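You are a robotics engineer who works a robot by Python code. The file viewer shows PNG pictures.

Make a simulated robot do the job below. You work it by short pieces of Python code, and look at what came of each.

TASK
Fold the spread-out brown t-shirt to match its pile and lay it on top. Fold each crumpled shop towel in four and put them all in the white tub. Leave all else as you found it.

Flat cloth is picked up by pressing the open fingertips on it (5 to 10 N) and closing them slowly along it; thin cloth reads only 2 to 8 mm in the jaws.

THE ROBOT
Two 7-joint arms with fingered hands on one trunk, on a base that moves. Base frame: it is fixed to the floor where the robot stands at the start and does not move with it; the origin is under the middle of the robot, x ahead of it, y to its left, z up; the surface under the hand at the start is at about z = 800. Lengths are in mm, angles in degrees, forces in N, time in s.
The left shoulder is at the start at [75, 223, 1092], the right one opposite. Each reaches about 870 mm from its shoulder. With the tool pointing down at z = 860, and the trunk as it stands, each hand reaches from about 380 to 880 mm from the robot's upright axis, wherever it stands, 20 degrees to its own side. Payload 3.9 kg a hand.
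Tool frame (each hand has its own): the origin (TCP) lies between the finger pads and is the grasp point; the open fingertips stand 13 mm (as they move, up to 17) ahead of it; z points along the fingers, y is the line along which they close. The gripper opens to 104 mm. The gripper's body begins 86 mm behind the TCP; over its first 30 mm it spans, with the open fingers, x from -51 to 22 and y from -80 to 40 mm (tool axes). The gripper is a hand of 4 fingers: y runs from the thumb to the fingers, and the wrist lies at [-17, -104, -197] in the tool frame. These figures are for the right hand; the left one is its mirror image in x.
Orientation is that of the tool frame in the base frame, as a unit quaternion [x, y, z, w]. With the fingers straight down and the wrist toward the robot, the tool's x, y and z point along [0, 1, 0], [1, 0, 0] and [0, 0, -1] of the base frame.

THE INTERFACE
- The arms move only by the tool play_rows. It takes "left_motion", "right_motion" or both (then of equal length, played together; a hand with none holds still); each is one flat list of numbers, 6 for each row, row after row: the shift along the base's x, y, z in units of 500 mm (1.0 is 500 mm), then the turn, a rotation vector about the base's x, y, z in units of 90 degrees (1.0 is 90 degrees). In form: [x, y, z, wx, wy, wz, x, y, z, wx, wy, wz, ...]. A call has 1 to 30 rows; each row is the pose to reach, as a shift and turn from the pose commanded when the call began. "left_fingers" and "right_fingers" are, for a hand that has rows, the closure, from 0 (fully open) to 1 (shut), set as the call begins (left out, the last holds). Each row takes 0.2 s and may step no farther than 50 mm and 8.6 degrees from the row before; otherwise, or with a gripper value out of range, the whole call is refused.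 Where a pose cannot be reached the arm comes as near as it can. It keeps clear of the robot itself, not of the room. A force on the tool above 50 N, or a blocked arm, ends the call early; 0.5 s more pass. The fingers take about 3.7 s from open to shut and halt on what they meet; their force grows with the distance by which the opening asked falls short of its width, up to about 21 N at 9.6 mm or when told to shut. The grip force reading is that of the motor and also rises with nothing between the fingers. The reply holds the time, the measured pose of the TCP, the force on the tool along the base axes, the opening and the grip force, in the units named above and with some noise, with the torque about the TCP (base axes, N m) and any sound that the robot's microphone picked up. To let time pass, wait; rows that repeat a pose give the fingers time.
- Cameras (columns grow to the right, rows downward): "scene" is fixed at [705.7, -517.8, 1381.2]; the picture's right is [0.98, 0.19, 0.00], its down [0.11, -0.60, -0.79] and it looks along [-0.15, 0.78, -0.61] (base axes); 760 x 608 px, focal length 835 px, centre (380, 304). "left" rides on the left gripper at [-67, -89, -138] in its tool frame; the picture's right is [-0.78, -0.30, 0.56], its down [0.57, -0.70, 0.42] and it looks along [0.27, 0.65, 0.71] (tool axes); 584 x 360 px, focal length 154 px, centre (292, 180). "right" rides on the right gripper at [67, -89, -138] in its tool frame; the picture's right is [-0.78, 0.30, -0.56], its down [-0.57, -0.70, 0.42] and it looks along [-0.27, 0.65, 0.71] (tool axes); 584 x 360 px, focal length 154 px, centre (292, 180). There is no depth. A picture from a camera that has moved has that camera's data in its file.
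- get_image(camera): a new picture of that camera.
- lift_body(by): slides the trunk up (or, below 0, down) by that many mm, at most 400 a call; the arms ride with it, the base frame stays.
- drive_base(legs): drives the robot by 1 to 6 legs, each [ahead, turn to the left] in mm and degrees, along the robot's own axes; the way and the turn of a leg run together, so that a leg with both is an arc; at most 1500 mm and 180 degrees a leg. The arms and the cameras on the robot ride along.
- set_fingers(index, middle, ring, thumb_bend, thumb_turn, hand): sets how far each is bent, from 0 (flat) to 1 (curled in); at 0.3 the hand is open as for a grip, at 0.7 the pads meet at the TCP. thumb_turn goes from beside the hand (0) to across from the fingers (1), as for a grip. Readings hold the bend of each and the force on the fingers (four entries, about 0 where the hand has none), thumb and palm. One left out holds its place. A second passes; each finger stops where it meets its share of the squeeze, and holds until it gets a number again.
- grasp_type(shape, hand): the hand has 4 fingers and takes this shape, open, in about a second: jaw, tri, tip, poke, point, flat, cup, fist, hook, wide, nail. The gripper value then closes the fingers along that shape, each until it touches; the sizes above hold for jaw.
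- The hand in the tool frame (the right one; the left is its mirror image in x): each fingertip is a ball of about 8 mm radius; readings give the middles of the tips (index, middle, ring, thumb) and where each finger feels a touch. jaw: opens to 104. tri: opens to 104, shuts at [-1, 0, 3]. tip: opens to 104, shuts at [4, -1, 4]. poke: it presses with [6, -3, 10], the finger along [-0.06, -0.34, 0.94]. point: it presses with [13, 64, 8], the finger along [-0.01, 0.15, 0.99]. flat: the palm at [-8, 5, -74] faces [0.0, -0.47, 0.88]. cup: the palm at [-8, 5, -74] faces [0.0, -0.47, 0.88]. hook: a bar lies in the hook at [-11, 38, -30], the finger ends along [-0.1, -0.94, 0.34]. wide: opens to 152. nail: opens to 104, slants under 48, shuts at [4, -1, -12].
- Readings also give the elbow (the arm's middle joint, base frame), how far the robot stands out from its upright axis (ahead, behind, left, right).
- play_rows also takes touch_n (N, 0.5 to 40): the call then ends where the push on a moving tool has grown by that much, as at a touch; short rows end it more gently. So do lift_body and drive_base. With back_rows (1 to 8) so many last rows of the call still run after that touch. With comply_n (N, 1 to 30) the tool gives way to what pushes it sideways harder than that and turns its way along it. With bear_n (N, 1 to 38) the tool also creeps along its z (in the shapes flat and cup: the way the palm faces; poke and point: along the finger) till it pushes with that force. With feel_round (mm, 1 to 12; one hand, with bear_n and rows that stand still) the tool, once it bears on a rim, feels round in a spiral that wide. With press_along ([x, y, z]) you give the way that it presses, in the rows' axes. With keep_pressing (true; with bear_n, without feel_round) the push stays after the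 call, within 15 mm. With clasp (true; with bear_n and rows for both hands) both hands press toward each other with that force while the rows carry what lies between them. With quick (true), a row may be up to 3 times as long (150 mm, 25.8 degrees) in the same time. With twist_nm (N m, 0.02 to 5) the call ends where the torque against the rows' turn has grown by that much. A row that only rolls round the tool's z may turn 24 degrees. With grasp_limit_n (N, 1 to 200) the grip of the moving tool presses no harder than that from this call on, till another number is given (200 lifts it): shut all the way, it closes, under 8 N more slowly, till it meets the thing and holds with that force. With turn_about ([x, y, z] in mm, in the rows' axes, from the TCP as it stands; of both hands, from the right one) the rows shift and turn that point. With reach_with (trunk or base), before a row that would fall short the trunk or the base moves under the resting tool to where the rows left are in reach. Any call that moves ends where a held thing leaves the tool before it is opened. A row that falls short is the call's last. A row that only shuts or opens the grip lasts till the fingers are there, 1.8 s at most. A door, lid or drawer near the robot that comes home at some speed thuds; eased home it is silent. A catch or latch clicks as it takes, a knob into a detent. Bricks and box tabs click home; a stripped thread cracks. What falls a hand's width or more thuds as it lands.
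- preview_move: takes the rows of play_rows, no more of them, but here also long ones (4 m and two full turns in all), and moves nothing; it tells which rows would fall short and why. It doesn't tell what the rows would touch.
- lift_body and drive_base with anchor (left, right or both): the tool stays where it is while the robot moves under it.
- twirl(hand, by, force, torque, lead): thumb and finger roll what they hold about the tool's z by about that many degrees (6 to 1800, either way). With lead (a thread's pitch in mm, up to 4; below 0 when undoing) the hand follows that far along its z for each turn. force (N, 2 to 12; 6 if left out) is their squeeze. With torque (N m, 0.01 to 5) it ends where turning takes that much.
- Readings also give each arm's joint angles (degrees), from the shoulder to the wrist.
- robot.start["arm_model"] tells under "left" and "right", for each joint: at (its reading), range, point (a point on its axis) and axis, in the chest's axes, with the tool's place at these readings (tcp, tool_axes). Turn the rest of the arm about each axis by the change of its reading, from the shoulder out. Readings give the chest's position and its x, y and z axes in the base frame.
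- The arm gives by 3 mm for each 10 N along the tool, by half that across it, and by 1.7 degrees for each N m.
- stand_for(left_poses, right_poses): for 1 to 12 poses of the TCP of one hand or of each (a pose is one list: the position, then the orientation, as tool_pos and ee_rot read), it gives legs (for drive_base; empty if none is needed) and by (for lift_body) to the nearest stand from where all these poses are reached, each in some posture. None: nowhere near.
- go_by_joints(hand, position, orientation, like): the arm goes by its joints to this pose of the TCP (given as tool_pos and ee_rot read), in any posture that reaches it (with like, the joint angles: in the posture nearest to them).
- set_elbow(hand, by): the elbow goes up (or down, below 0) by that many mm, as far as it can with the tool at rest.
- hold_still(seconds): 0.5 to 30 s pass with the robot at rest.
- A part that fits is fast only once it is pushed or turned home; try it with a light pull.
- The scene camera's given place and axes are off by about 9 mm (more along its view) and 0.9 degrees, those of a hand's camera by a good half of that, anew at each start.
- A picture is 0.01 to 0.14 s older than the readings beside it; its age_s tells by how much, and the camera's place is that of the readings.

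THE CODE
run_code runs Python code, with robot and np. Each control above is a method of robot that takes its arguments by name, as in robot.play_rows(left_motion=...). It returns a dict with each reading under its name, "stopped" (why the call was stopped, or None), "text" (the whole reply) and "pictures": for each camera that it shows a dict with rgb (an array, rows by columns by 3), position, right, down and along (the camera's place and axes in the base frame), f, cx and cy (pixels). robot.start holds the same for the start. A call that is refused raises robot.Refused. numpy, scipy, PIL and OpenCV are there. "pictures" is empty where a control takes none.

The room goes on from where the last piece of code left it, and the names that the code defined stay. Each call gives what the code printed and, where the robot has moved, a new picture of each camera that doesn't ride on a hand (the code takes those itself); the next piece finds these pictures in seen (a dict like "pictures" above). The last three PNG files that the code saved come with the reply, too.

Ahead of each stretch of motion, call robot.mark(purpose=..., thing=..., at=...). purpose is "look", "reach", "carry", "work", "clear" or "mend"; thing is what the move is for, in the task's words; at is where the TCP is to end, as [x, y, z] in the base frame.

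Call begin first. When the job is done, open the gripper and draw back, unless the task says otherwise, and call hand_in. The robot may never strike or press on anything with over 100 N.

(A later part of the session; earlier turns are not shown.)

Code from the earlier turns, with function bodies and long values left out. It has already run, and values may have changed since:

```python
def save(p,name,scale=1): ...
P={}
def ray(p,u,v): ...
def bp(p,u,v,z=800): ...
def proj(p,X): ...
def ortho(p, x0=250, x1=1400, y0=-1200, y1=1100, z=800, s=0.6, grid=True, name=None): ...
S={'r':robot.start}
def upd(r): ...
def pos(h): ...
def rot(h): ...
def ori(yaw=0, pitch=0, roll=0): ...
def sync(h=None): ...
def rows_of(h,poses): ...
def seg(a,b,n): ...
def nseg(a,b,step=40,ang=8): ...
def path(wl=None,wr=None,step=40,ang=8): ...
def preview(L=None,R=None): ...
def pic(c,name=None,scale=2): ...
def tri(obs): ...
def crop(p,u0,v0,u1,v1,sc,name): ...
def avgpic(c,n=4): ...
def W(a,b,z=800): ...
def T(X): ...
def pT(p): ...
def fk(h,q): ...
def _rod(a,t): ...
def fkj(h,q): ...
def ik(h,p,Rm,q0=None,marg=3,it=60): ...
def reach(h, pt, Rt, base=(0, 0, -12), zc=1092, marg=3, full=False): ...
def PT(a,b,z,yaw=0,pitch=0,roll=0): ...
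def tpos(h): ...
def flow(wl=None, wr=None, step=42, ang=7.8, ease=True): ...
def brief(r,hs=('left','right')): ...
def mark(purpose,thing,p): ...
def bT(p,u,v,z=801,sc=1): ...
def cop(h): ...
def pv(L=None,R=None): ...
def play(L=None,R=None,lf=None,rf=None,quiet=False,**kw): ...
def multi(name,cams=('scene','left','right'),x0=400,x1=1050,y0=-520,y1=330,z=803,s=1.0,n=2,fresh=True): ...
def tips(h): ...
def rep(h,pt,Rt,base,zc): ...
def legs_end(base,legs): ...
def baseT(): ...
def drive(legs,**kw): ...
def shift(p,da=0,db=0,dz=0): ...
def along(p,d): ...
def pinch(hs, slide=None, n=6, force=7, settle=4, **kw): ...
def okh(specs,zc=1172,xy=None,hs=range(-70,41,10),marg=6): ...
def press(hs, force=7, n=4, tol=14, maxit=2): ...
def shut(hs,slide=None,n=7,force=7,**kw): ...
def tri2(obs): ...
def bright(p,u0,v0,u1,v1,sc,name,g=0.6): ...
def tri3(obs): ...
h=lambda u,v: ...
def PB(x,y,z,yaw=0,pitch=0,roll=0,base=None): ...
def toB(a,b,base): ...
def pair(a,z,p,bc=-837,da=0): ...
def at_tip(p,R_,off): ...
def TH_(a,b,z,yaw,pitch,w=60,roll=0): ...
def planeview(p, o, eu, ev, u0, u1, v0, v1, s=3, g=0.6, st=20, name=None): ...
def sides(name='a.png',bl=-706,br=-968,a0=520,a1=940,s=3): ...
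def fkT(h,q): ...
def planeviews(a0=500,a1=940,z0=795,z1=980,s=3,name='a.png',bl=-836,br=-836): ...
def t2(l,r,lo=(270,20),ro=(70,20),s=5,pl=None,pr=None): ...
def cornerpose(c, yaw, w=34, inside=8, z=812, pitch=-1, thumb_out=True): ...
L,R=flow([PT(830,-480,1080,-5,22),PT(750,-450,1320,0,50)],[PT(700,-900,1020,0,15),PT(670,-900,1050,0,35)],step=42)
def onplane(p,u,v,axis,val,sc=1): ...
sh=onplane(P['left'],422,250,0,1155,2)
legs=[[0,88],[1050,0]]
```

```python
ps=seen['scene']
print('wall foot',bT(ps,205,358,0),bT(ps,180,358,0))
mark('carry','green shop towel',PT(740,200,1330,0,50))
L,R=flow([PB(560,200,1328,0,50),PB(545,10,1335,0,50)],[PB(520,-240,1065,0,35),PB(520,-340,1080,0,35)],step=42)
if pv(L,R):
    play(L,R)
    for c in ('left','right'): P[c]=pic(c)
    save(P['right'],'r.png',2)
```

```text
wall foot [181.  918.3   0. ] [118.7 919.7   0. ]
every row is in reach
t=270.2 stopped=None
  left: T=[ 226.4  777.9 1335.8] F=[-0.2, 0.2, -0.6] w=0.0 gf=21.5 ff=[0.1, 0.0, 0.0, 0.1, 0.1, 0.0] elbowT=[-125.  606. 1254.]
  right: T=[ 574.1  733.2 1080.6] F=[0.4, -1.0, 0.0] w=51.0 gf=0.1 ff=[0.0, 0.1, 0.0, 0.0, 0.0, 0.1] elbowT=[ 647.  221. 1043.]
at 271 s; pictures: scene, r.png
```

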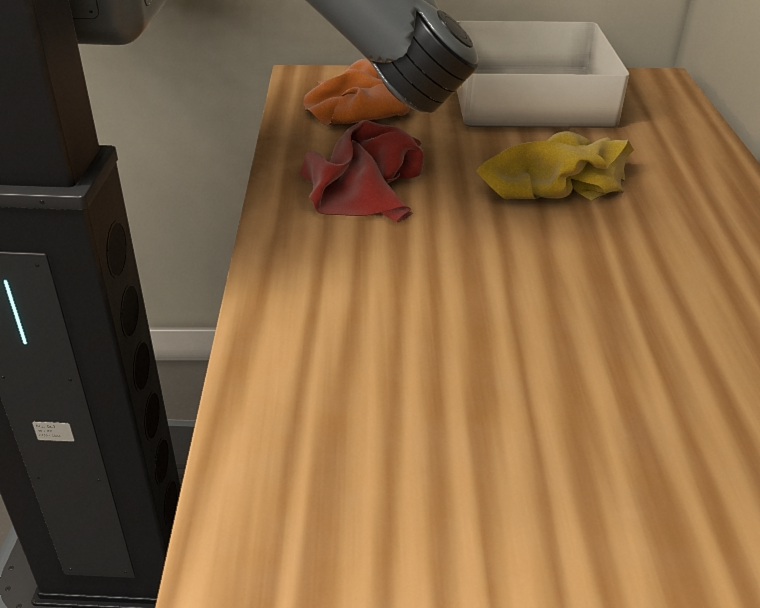

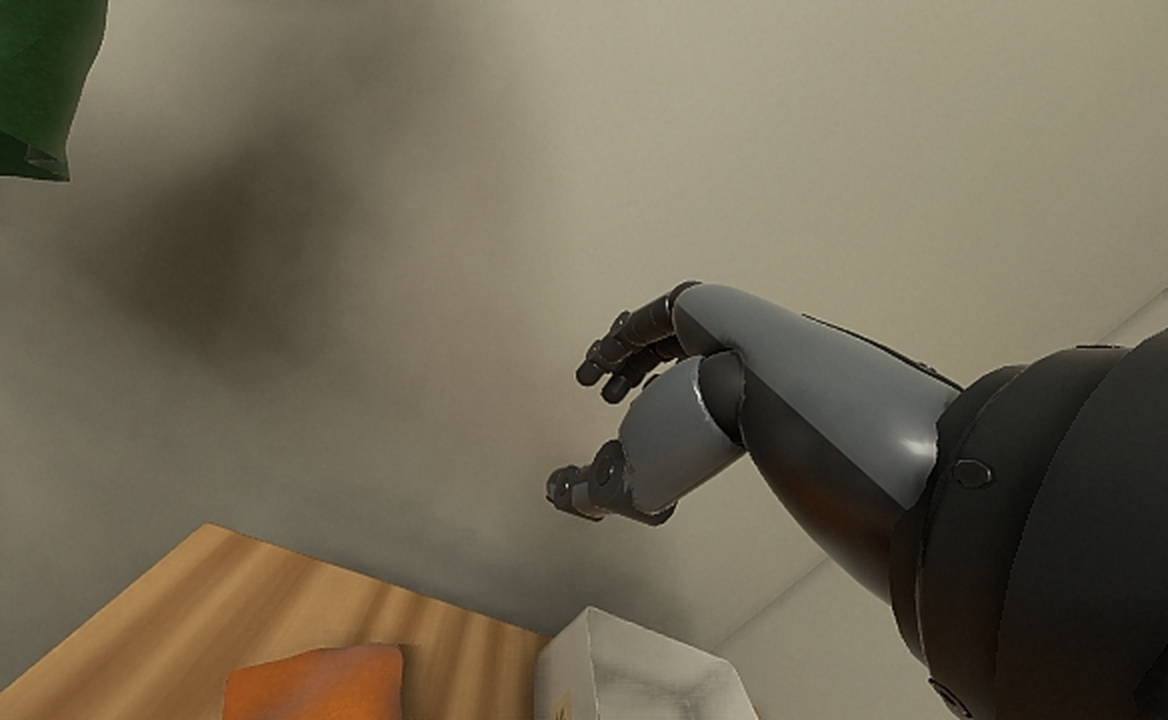

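```python
drive([[-15,-87]])
for c in ('left','right'): P[c]=avgpic(c,2)
P['scene']=avgpic('scene',2)
save(P['right'],'r.png',2); save(P['left'],'l.png',2)
```

```text
t=277.7 stopped=None
  left: T=[ 737.5  233.7 1335.5] F=[0.2, 0.5, -0.4] w=0.0 gf=21.2 ff=[0.1, 0.0, 0.0, 0.1, 0.1, 0.1] elbowT=[ 547.  576. 1254.]
  right: T=[ 709.9 -115.1 1080.7] F=[-1.2, -0.8, -0.1] w=51.0 gf=0.1 ff=[0.0, 0.0, 0.0, 0.0, 0.0, 0.1] elbowT=[ 202. -214. 1043.]
base [197.2 232.1  -0.3]
at 279 s; pictures: scene, r.png, l.png
```

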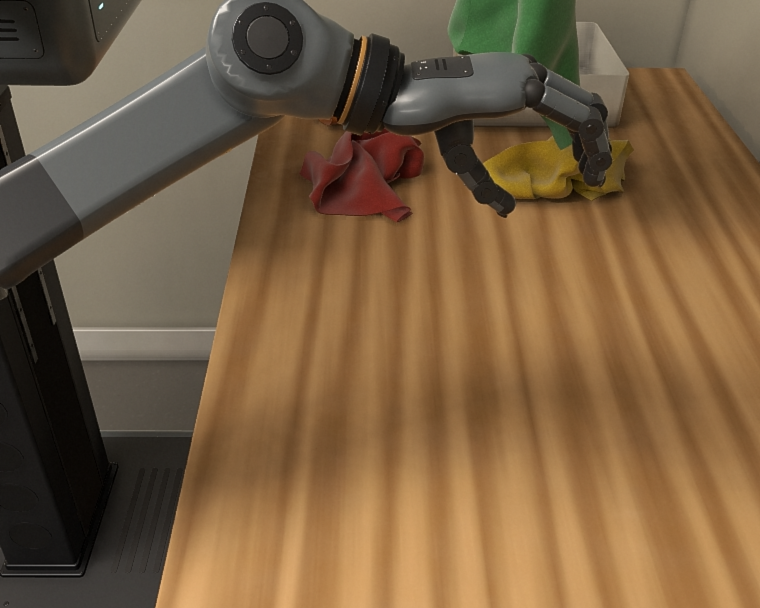

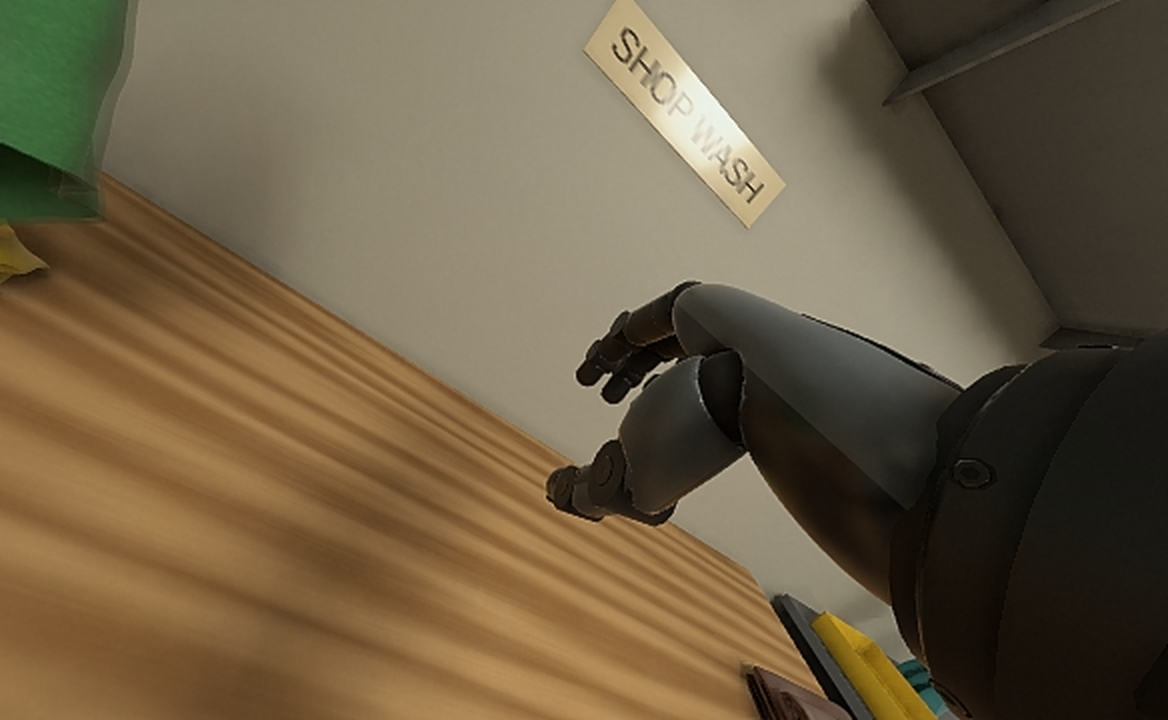

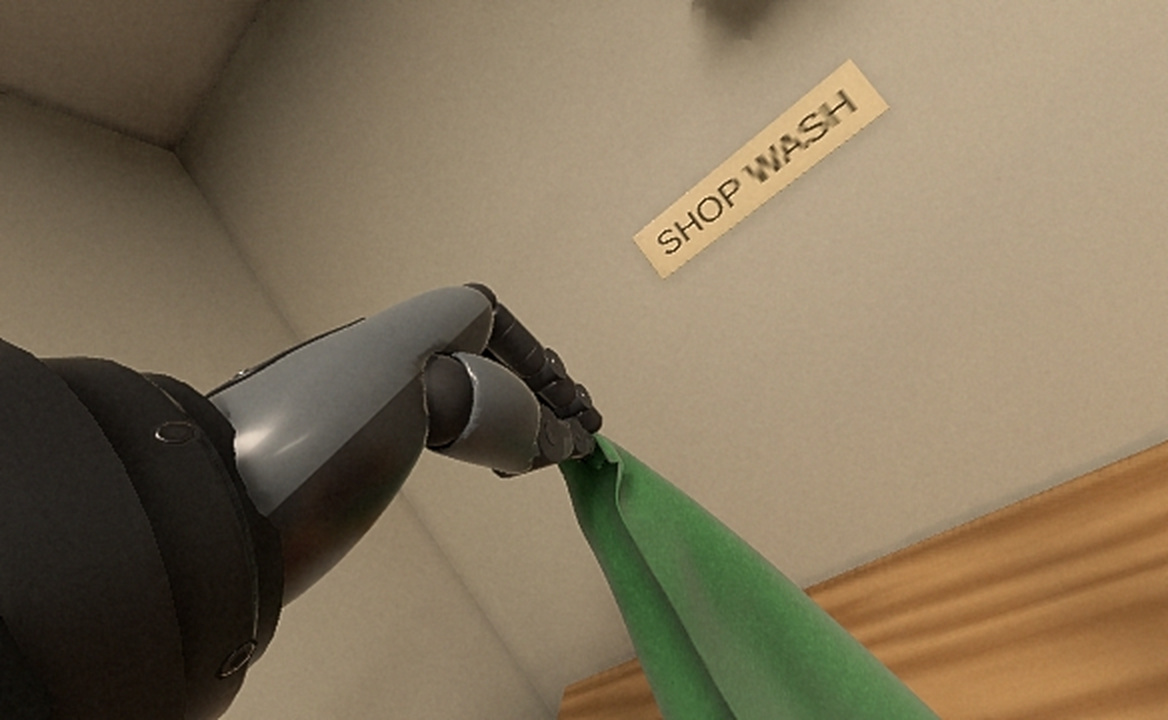

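```python
mark('reach','green shop towel second corner',PT(660,-60,950,50,55))
L,R=flow([PT(745,130,1275,0,50)],[PT(660,-60,950,50,55)],step=38)
if pv(L,R):
    play(L,R)
    for c in ('scene','left','right'): P[c]=pic(c)
    save(P['right'],'r.png',2); bright(P['scene'],400,0,720,320,3,'a.png')
```

```text
every row is in reach
t=281.0 stopped=None
  left: T=[ 744.8  130.2 1275.5] F=[-0.4, -0.3, -0.6] w=0.0 gf=21.2 ff=[0.1, 0.0, 0.1, 0.0, 0.0, 0.0] elbowT=[ 576.  483. 1240.]
  right: T=[659.5 -60.4 950.3] F=[-1.1, -1.2, 1.3] w=51.1 gf=0.0 ff=[0.0, 0.0, 0.0, 0.1, 0.0, 0.0] elbowT=[ 247. -281. 1179.]
at 281 s; pictures: scene, r.png, a.png
```

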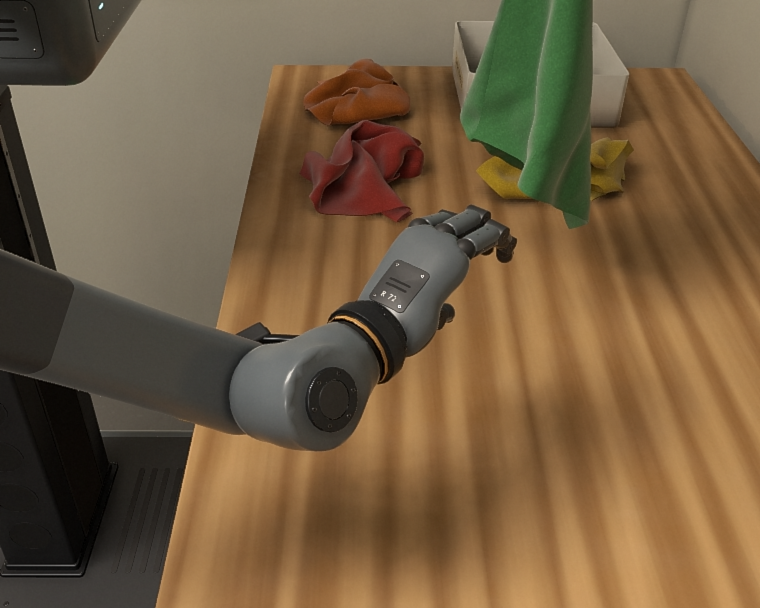

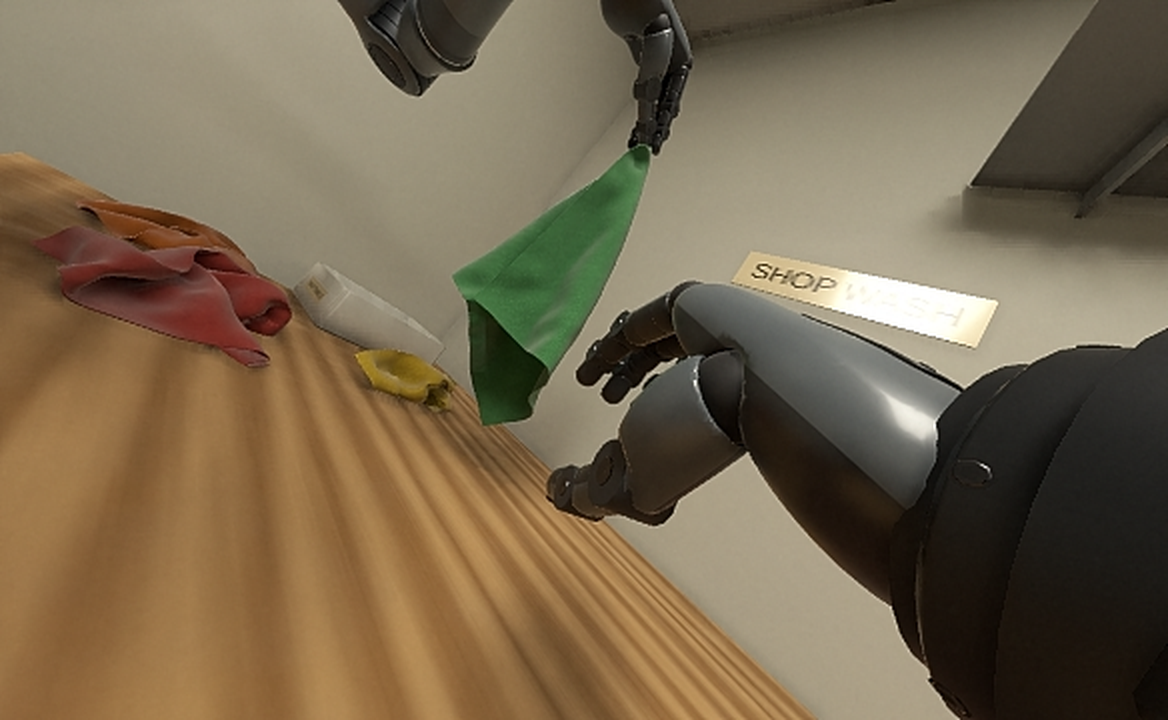

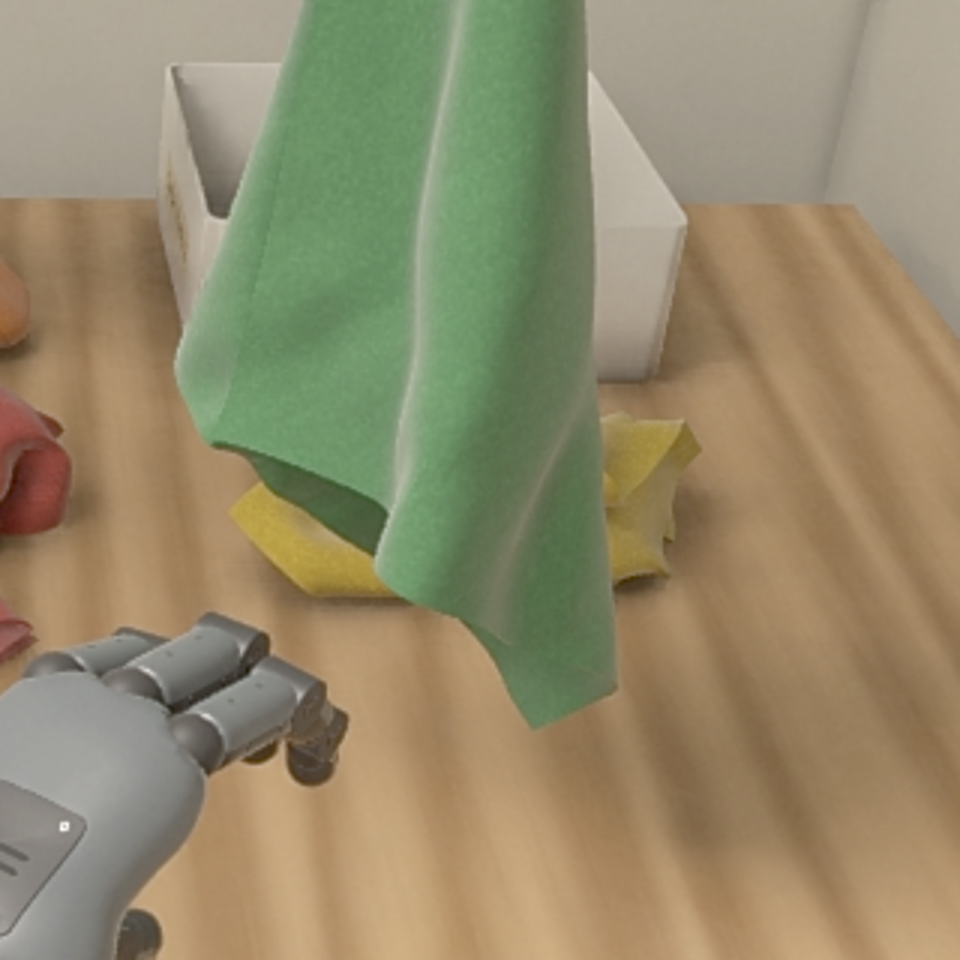

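```python
for c in ('scene','right'): P[c]=avgpic(c,4)
bright(P['scene'],445,70,545,200,9,'a.png'); bright(P['right'],210,60,340,225,7,'r.png')
```

```text
at 285 s; pictures: a.png, r.png
```

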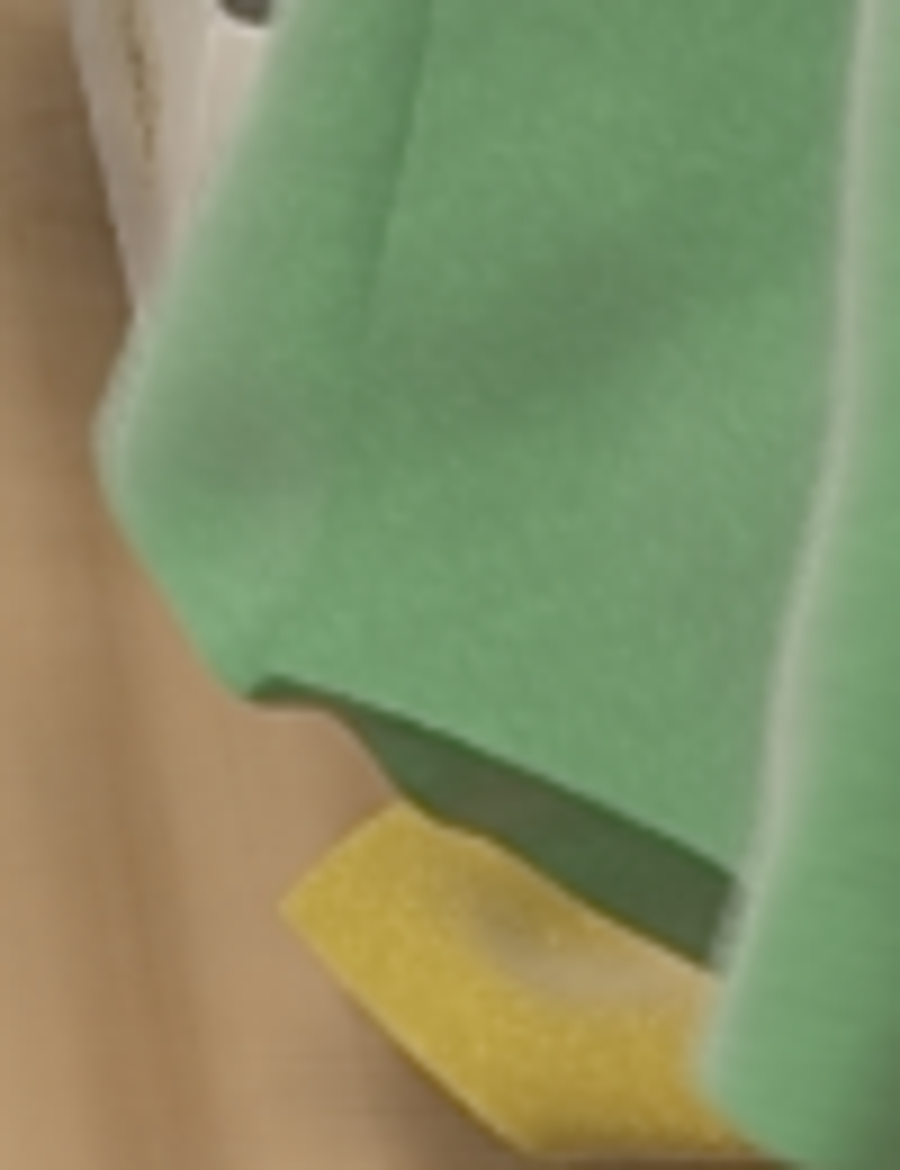

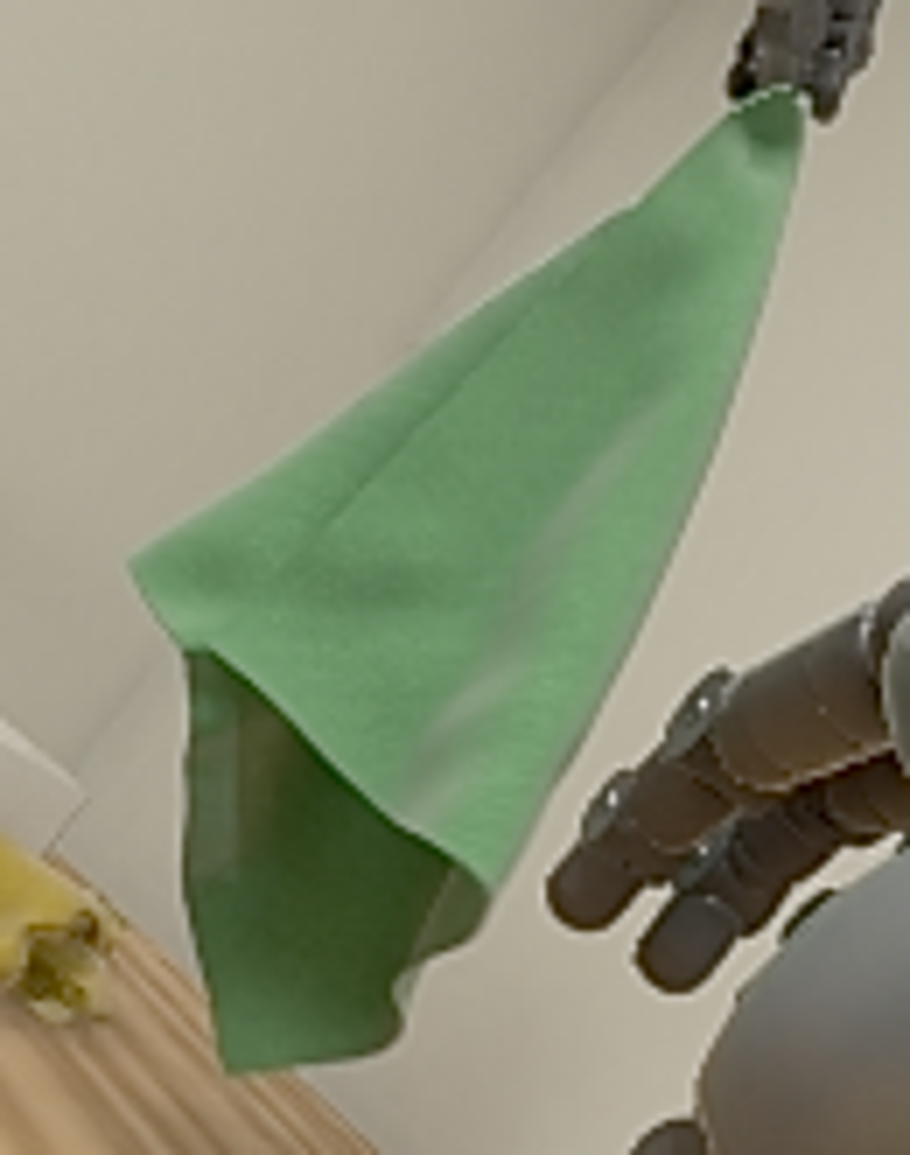

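```python
def tt(*obs):
    # obs: (cam or picture, (u,v), crop origin, scale)
    return tri3([((P[c] if isinstance(c,str) else c),o[0]+(q[0]+.5)/s-.5,o[1]+(q[1]+.5)/s-.5) for c,q,o,s in obs])
so,ro=(445,70),(210,60)
print('D',tt(('scene',(97,445),so,9),('right',(128,567),ro,7)))
print('kink',tt(('scene',(245,697),so,9),('right',(185,652),ro,7)))
print('B',tt(('scene',(270,675),so,9),('right',(207,648),ro,7)))
print('C',tt(('scene',(538,728),(400,0),3),('right',(228,1075),ro,7)))
print('C2',tt(('scene',(617,690),(400,0),3),('right',(400,1040),ro,7)))
print('C3',tt(('scene',(617,690),(400,0),3),('right',(228,1075),ro,7)))
print('C4',tt(('scene',(538,728),(400,0),3),('right',(400,1040),ro,7)))
print('lobe',tt(('scene',(378,570),(400,0),3),('right',(490,890),ro,7)))
print(proj(P['right'],pos('left')), proj(P['scene'],np.array(S['r']['right_tool_pos'])))
print(tips('right'))
for t in tips('right'): print(np.round(proj(P['scene'],W(*t))[0]))
bright(P['scene'],380,190,530,340,6,'a.png'); P['left']=pic('left'); save(P['left'],'l.png',2)
```

```text
D (array([683., 178., 987.]), [[0.5, 0.4], [-0.1, -0.4]])
kink (array([696., 144., 973.]), [[-1.3, -1.4], [0.3, 0.9]])
B (array([698., 140., 978.]), [[-1.3, -1.3], [0.3, 0.9]])
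C (array([828., 151., 851.]), [[-1.6, -4.6], [0.2, 2.1]])
C2 (array([838.,  99., 901.]), [[-1.9, -5.2], [0.3, 2.3]])
C3 (array([871., 192., 839.]), [[-1.0, -2.9], [0.1, 1.2]])
C4 (array([803.,  72., 906.]), [[-2.5, -6.8], [0.4, 3.2]])
lobe (array([741.,  42., 972.]), [[2.9, 6.1], [-0.4, -3.3]])
(array([325.5417824 ,  70.59405944]), np.float64(388.98575999999997)) (array([452.6709557 , 277.23654604]), np.float64(733.67844))
[[667. -37. 975.]
 [682. -50. 976.]
 [696. -66. 978.]
 [649. -75. 920.]]
[460. 239.]
[479. 246.]
[498. 254.]
[440. 315.]
at 285 s; pictures: a.png, l.png
```

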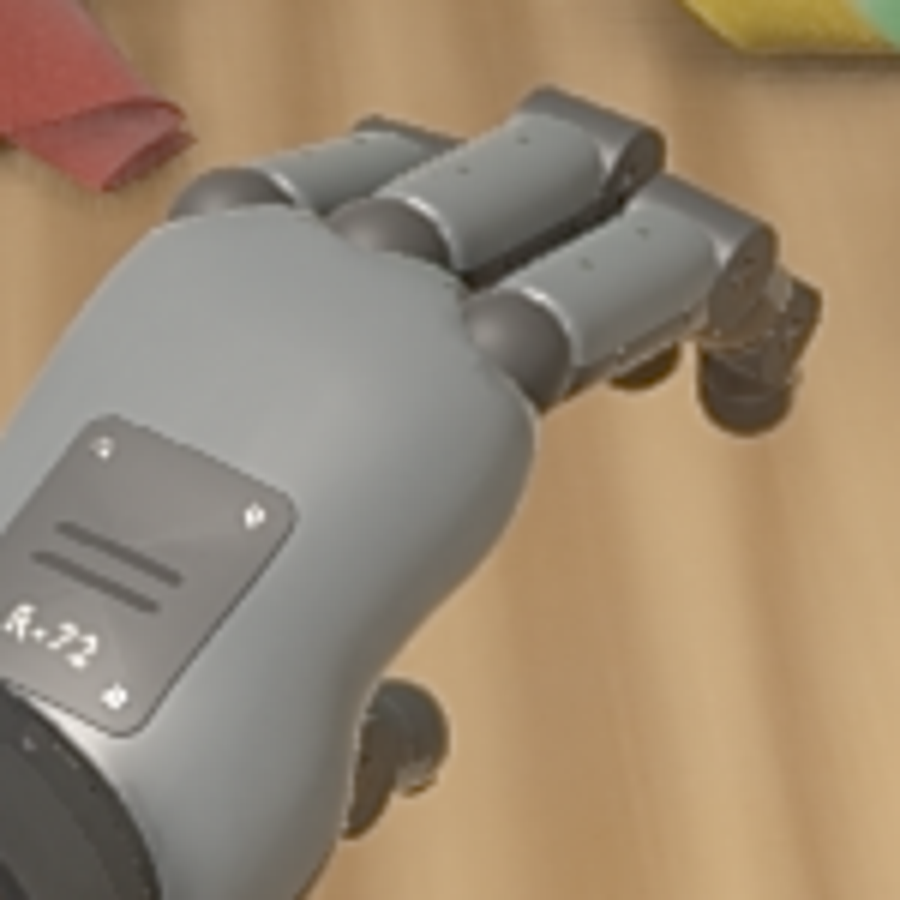

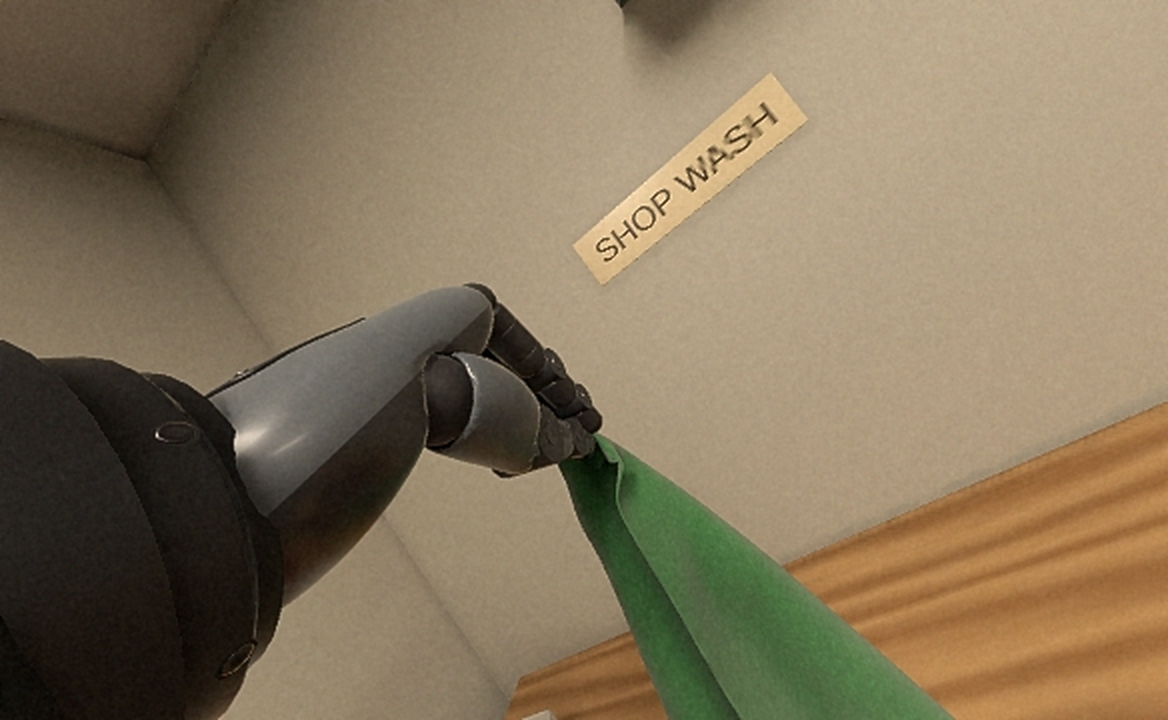

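```python
_pic0=pic
def fixs(p):
    p=dict(p); p['cx']=387.0; return p
def look(cams=('scene','left','right'),n=2):
    for c in cams:
        P[c]=avgpic(c,n) if n>1 else pic(c)
        if c=='scene': P[c]=fixs(P[c])
mark('work','green shop towel',PT(750,130,1268,0,8))
L,R=flow([PT(750,130,1268,0,8)],None,step=38,ang=7)
if pv(L,None):
    play(L,None); robot.hold_still(seconds=0.5)
    look(('scene','right'),2)
    bright(P['scene'],400,0,720,320,3,'a.png'); bright(P['right'],180,40,380,240,5,'r.png')
```

```text
every row is in reach
t=287.3 stopped=None
  left: T=[ 749.9  129.3 1267.9] F=[-0.1, 0.3, -0.4] w=0.0 gf=21.0 ff=[0.0, 0.0, 0.1, 0.0, 0.0, 0.0] elbowT=[ 577.  451. 1277.]
at 289 s; pictures: scene, a.png, r.png
```

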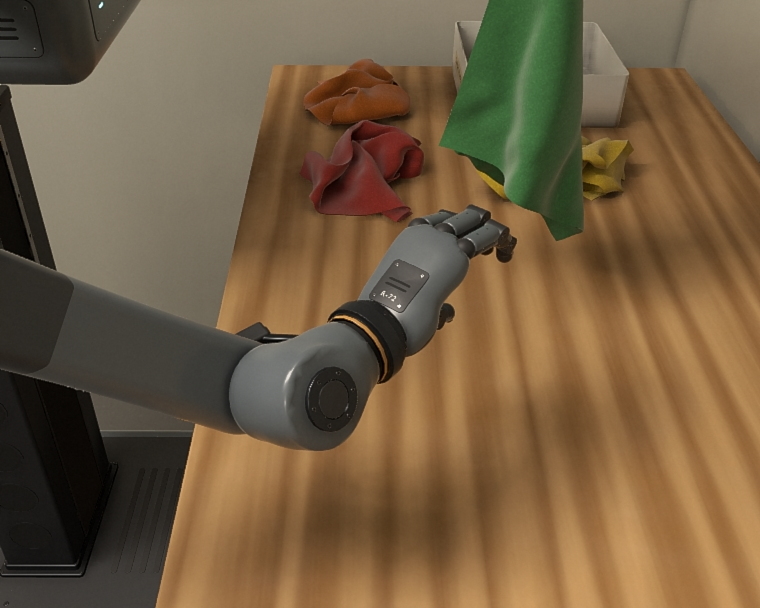

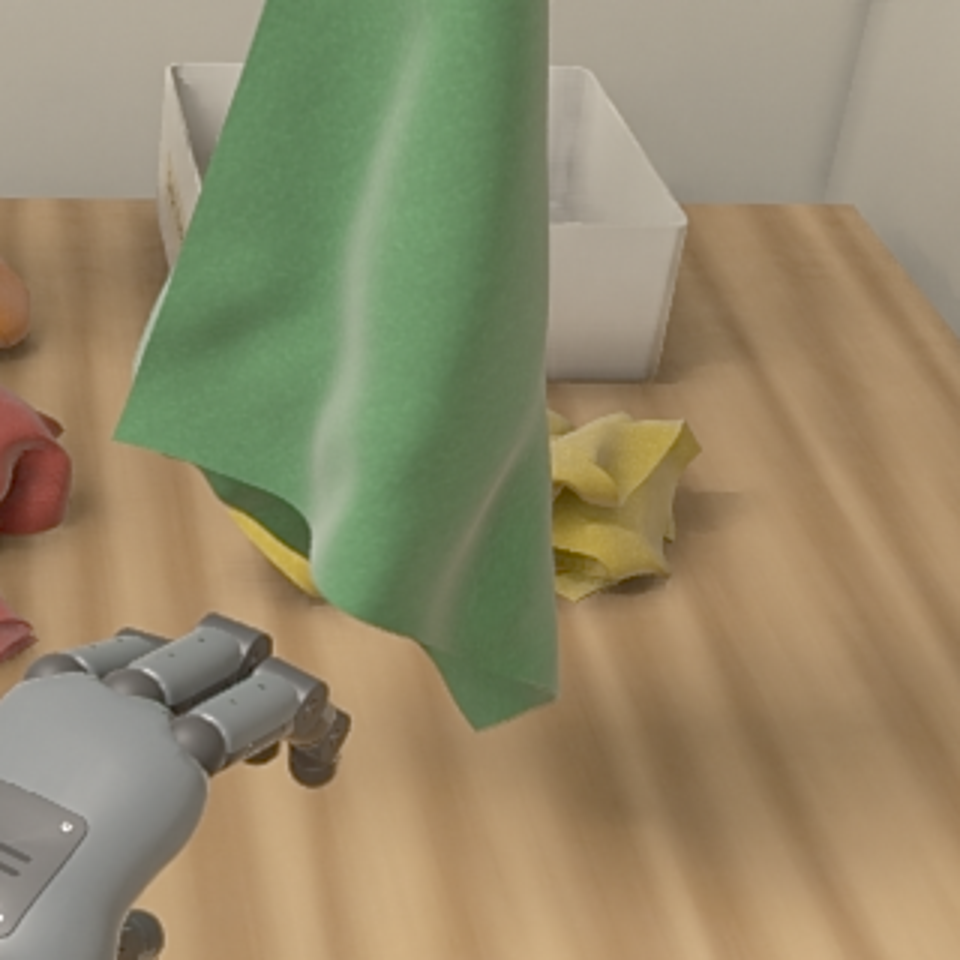

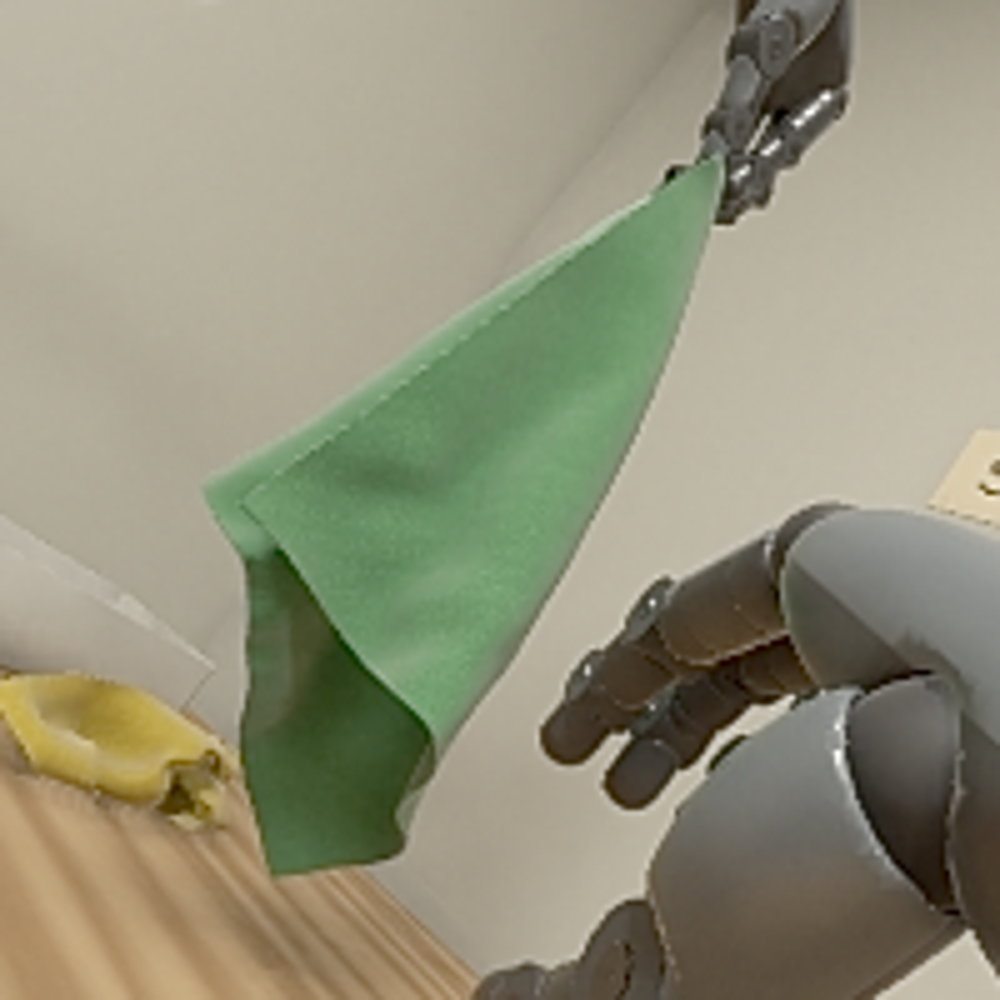

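```python
so,ro=(400,0),(180,40)
print('B',tt(('scene',(114,439),so,3),('right',(243,505),ro,5)))
print('D',tt(('scene',(133,368),so,3),('right',(203,488),ro,5)))
print('lobe',tt(('scene',(315,575),so,3),('right',(437,752),ro,5)))
def epi(pa,qa,pb,zs):
    # points along the ray of pixel qa in picture pa, and where they fall in pb
    for z in zs:
        X=bp(pa,qa[0],qa[1],z); print(np.round(T(X)),np.round(proj(pb,X)[0],1))
def cq(q,o,s): return (o[0]+(q[0]+.5)/s-.5,o[1]+(q[1]+.5)/s-.5)
def curve3(ca,qa,oa,sa,cb,poly,ob,sb):
    # a point seen in camera ca, known to lie on a polyline seen in camera cb
    best=None
    for i in range(len(poly)-1):
        for t in np.linspace(0,1,30):
            q=np.array(poly[i])*(1-t)+np.array(poly[i+1])*t
            X,e=tri([(P[ca],*cq(qa,oa,sa)),(P[cb],*cq(q,ob,sb))]); ee=np.linalg.norm(e[1])
            if best is None or ee<best[0]: best=(ee,np.round(T(X)),q.round())
    return best
poly=[(243,505),(285,555),(330,625),(385,682),(437,752)]
for q in [(160,455),(200,465),(250,482),(290,502)]: print(curve3('scene',q,so,3,'right',poly,ro,5))
print(S['r']['right_joint angles'])
```

```text
B (array([653., 125., 982.]), [[0.8, 0.8], [-0.3, -0.7]])
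D (array([664., 177., 983.]), [[1.3, 1.2], [-0.4, -1.0]])
lobe (array([719.,  50., 958.]), [[5.5, 12.4], [-0.7, -7.2]])
(np.float64(0.1), array([668., 122., 978.]), array([269., 536.]))
(np.float64(0.1), array([681., 121., 975.]), array([291., 565.]))
(np.float64(0.1), array([699., 119., 969.]), array([314., 601.]))
(np.float64(0.0), array([712., 113., 964.]), array([338., 633.]))
[-15.0, 84.0, -31.2, 109.0, 29.1, 48.3, 26.9]
at 289 s; pictures: none, as the robot has not moved
```

```python
HANG=PT(785,175,1268,35,5)
def fwd(pose,d): return (np.asarray(pose[0])+pose[1].apply([0,0,d]),pose[1])
g0=PT(726,129,994,-40,0,72)
print(np.round(T(g0[1].apply([0,0,1])),2),np.round(T(g0[1].apply([0,1,0])),2))
pre=fwd(g0,-85)
mark('reach','green shop towel second corner',pre)
L,R=flow([HANG],[pre],step=38,ang=8)
print(len(L))
ok=pv(L,R); ok2=pv(L+[L[-1]]*3,R+seg(pre,g0,3))
if ok and ok2:
    play(L,R,rf=0.55); robot.hold_still(seconds=0.5)
    look(('scene','right'),2)
    bright(P['scene'],400,0,720,320,3,'a.png'); bright(P['right'],130,60,430,330,4,'r.png')
```

```text
[ 0.61  0.73 -0.31] [ 0.77 -0.64  0.  ]
13
every row is in reach
every row is in reach
t=292.0 stopped=None
  left: T=[ 784.4  175.5 1268.1] F=[0.1, 0.1, -0.2] w=0.0 gf=21.2 ff=[0.0, 0.0, 0.0, 0.0, 0.0, 0.0] elbowT=[ 551.  438. 1371.]
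  right: T=[ 674.1   67.2 1020.2] F=[-0.7, 0.2, -0.4] w=46.3 gf=0.1 ff=[0.0, 0.0, 0.1, 0.1, 0.0, 0.1] elbowT=[144.  50. 962.]
at 293 s; pictures: scene, a.png, r.png
```

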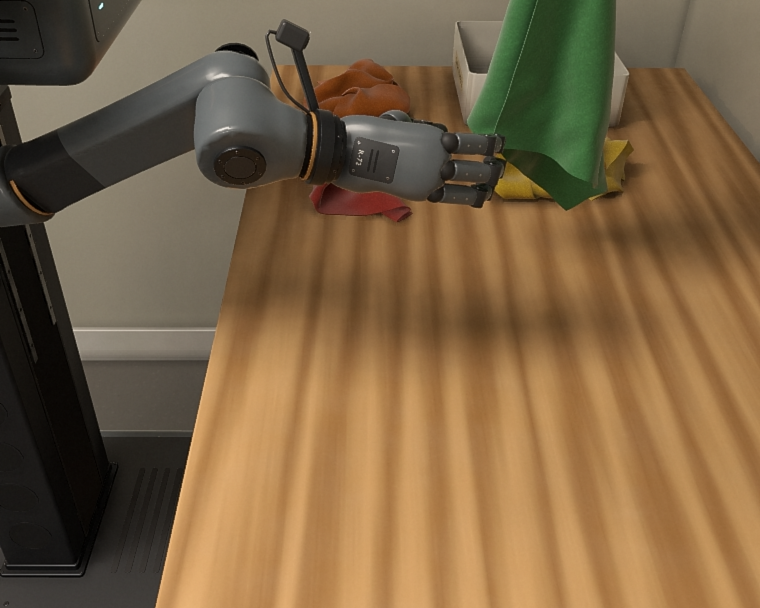

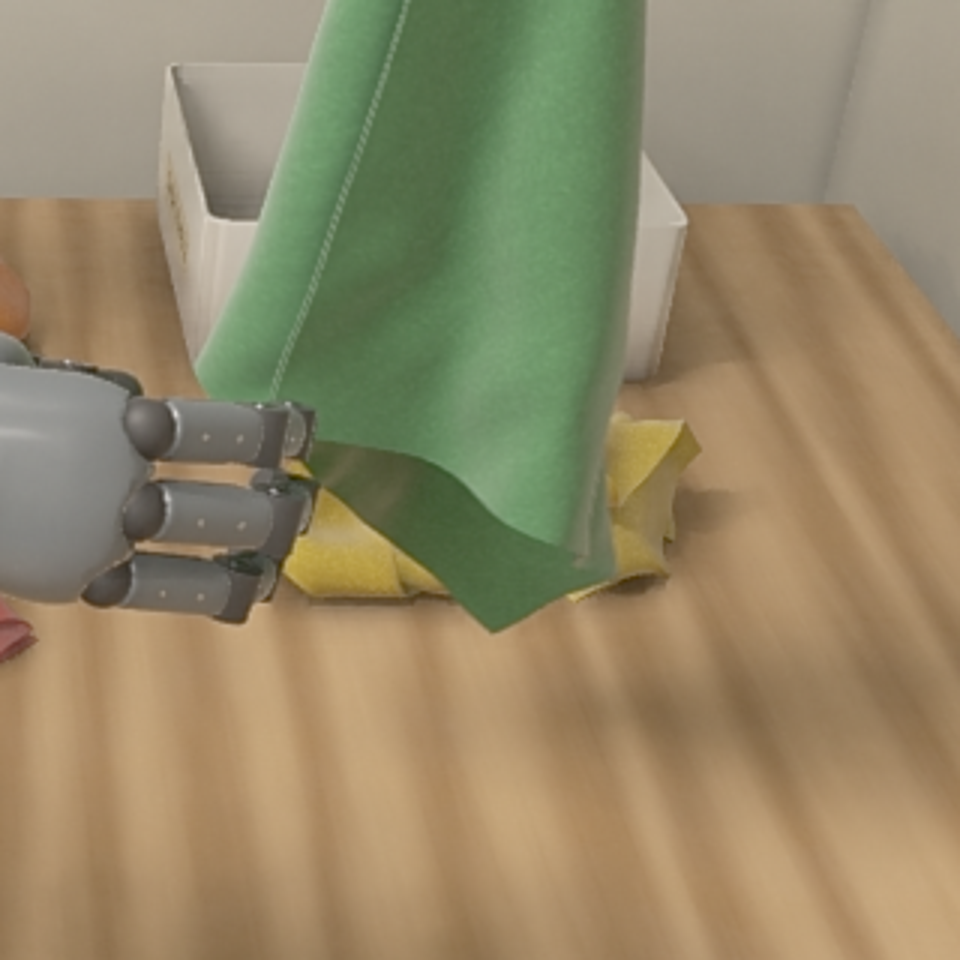

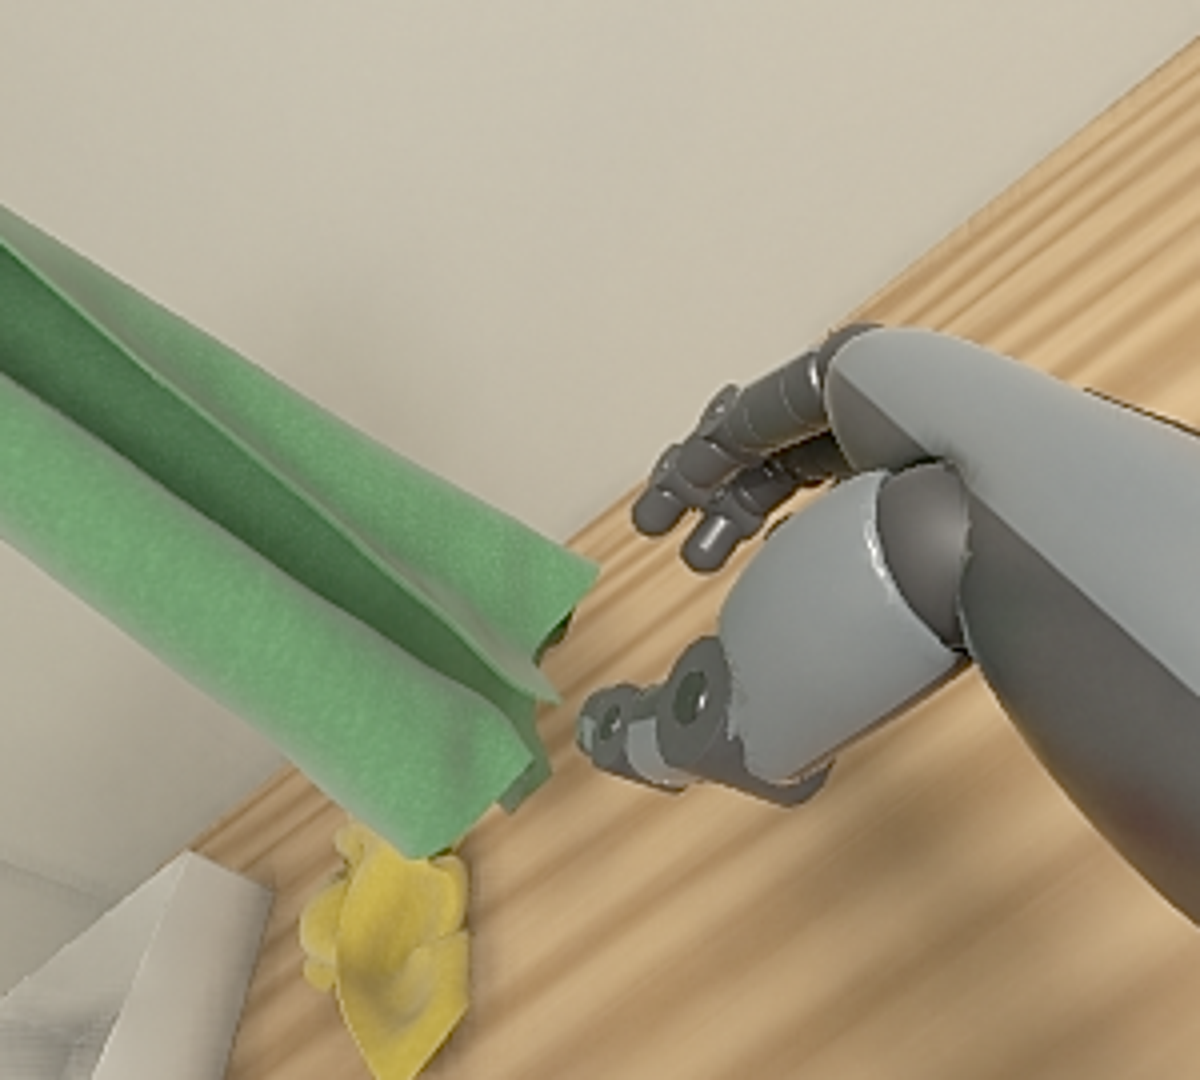

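```python
so,ro=(400,0),(130,60)
print(curve3('right',(557,700),ro,4,'scene',[(290,350),(275,395),(255,455)],so,3))
print(np.round(T(bp(P['right'],*cq((557,700),ro,4),982))))
print('other wing',np.round(T(bp(P['right'],*cq((532,762),ro,4),975))),np.round(T(bp(P['right'],*cq((420,858),ro,4),983))))
print('lower edge',curve3('right',(535,662),ro,4,'scene',[(262,432),(320,440),(400,450),(450,472),(500,520),(580,555)],so,3))
print('lobe',curve3('right',(598,570),ro,4,'scene',[(400,450),(450,472),(500,520),(580,555),(612,572)],so,3))
for q in [(330,520),(200,400),(450,630)]: print('edge',curve3('right',q,ro,4,'scene',[(405,0),(345,200),(275,395)],so,3))
```

```text
(np.float64(0.0), array([703., 121., 991.]), array([266., 422.]))
[714. 127. 982.]
other wing [704. 146. 975.] [691. 190. 983.]
lower edge (np.float64(1.118033988749895), array([771., 146., 961.]), array([440., 467.]))
lobe (np.float64(0.0), array([753.,  90., 991.]), array([428., 462.]))
edge (np.float64(0.2), array([ 729.,  134., 1082.]), array([362., 145.]))
edge (np.float64(1.6278820596099708), array([ 738.,  134., 1129.]), array([405.,   0.]))
edge (np.float64(0.223606797749979), array([ 717.,  132., 1032.]), array([311., 294.]))
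at 293 s; pictures: none, as the robot has not moved
```

```python
g1=PT(732,123,1001,-42,0,72)
mark('reach','green shop towel second corner',g1)
L,R=flow(None,[shift(g1,-36,-23,4),g1],step=20)
if pv(None,R):
    play(None,R,rf=0.71)
    look(('scene','right'),2)
    bright(P['scene'],420,40,620,240,4,'a.png'); bright(P['right'],170,110,390,330,5,'r.png')
```

```text
every row is in reach
t=295.0 stopped=None
  right: T=[ 732.4  123.  1001.2] F=[-1.0, -0.1, -0.4] w=29.8 gf=0.0 ff=[0.1, 0.0, 0.1, 0.1, 0.1, 0.1] elbowT=[196.  36. 944.]
at 295 s; pictures: scene, a.png, r.png
```

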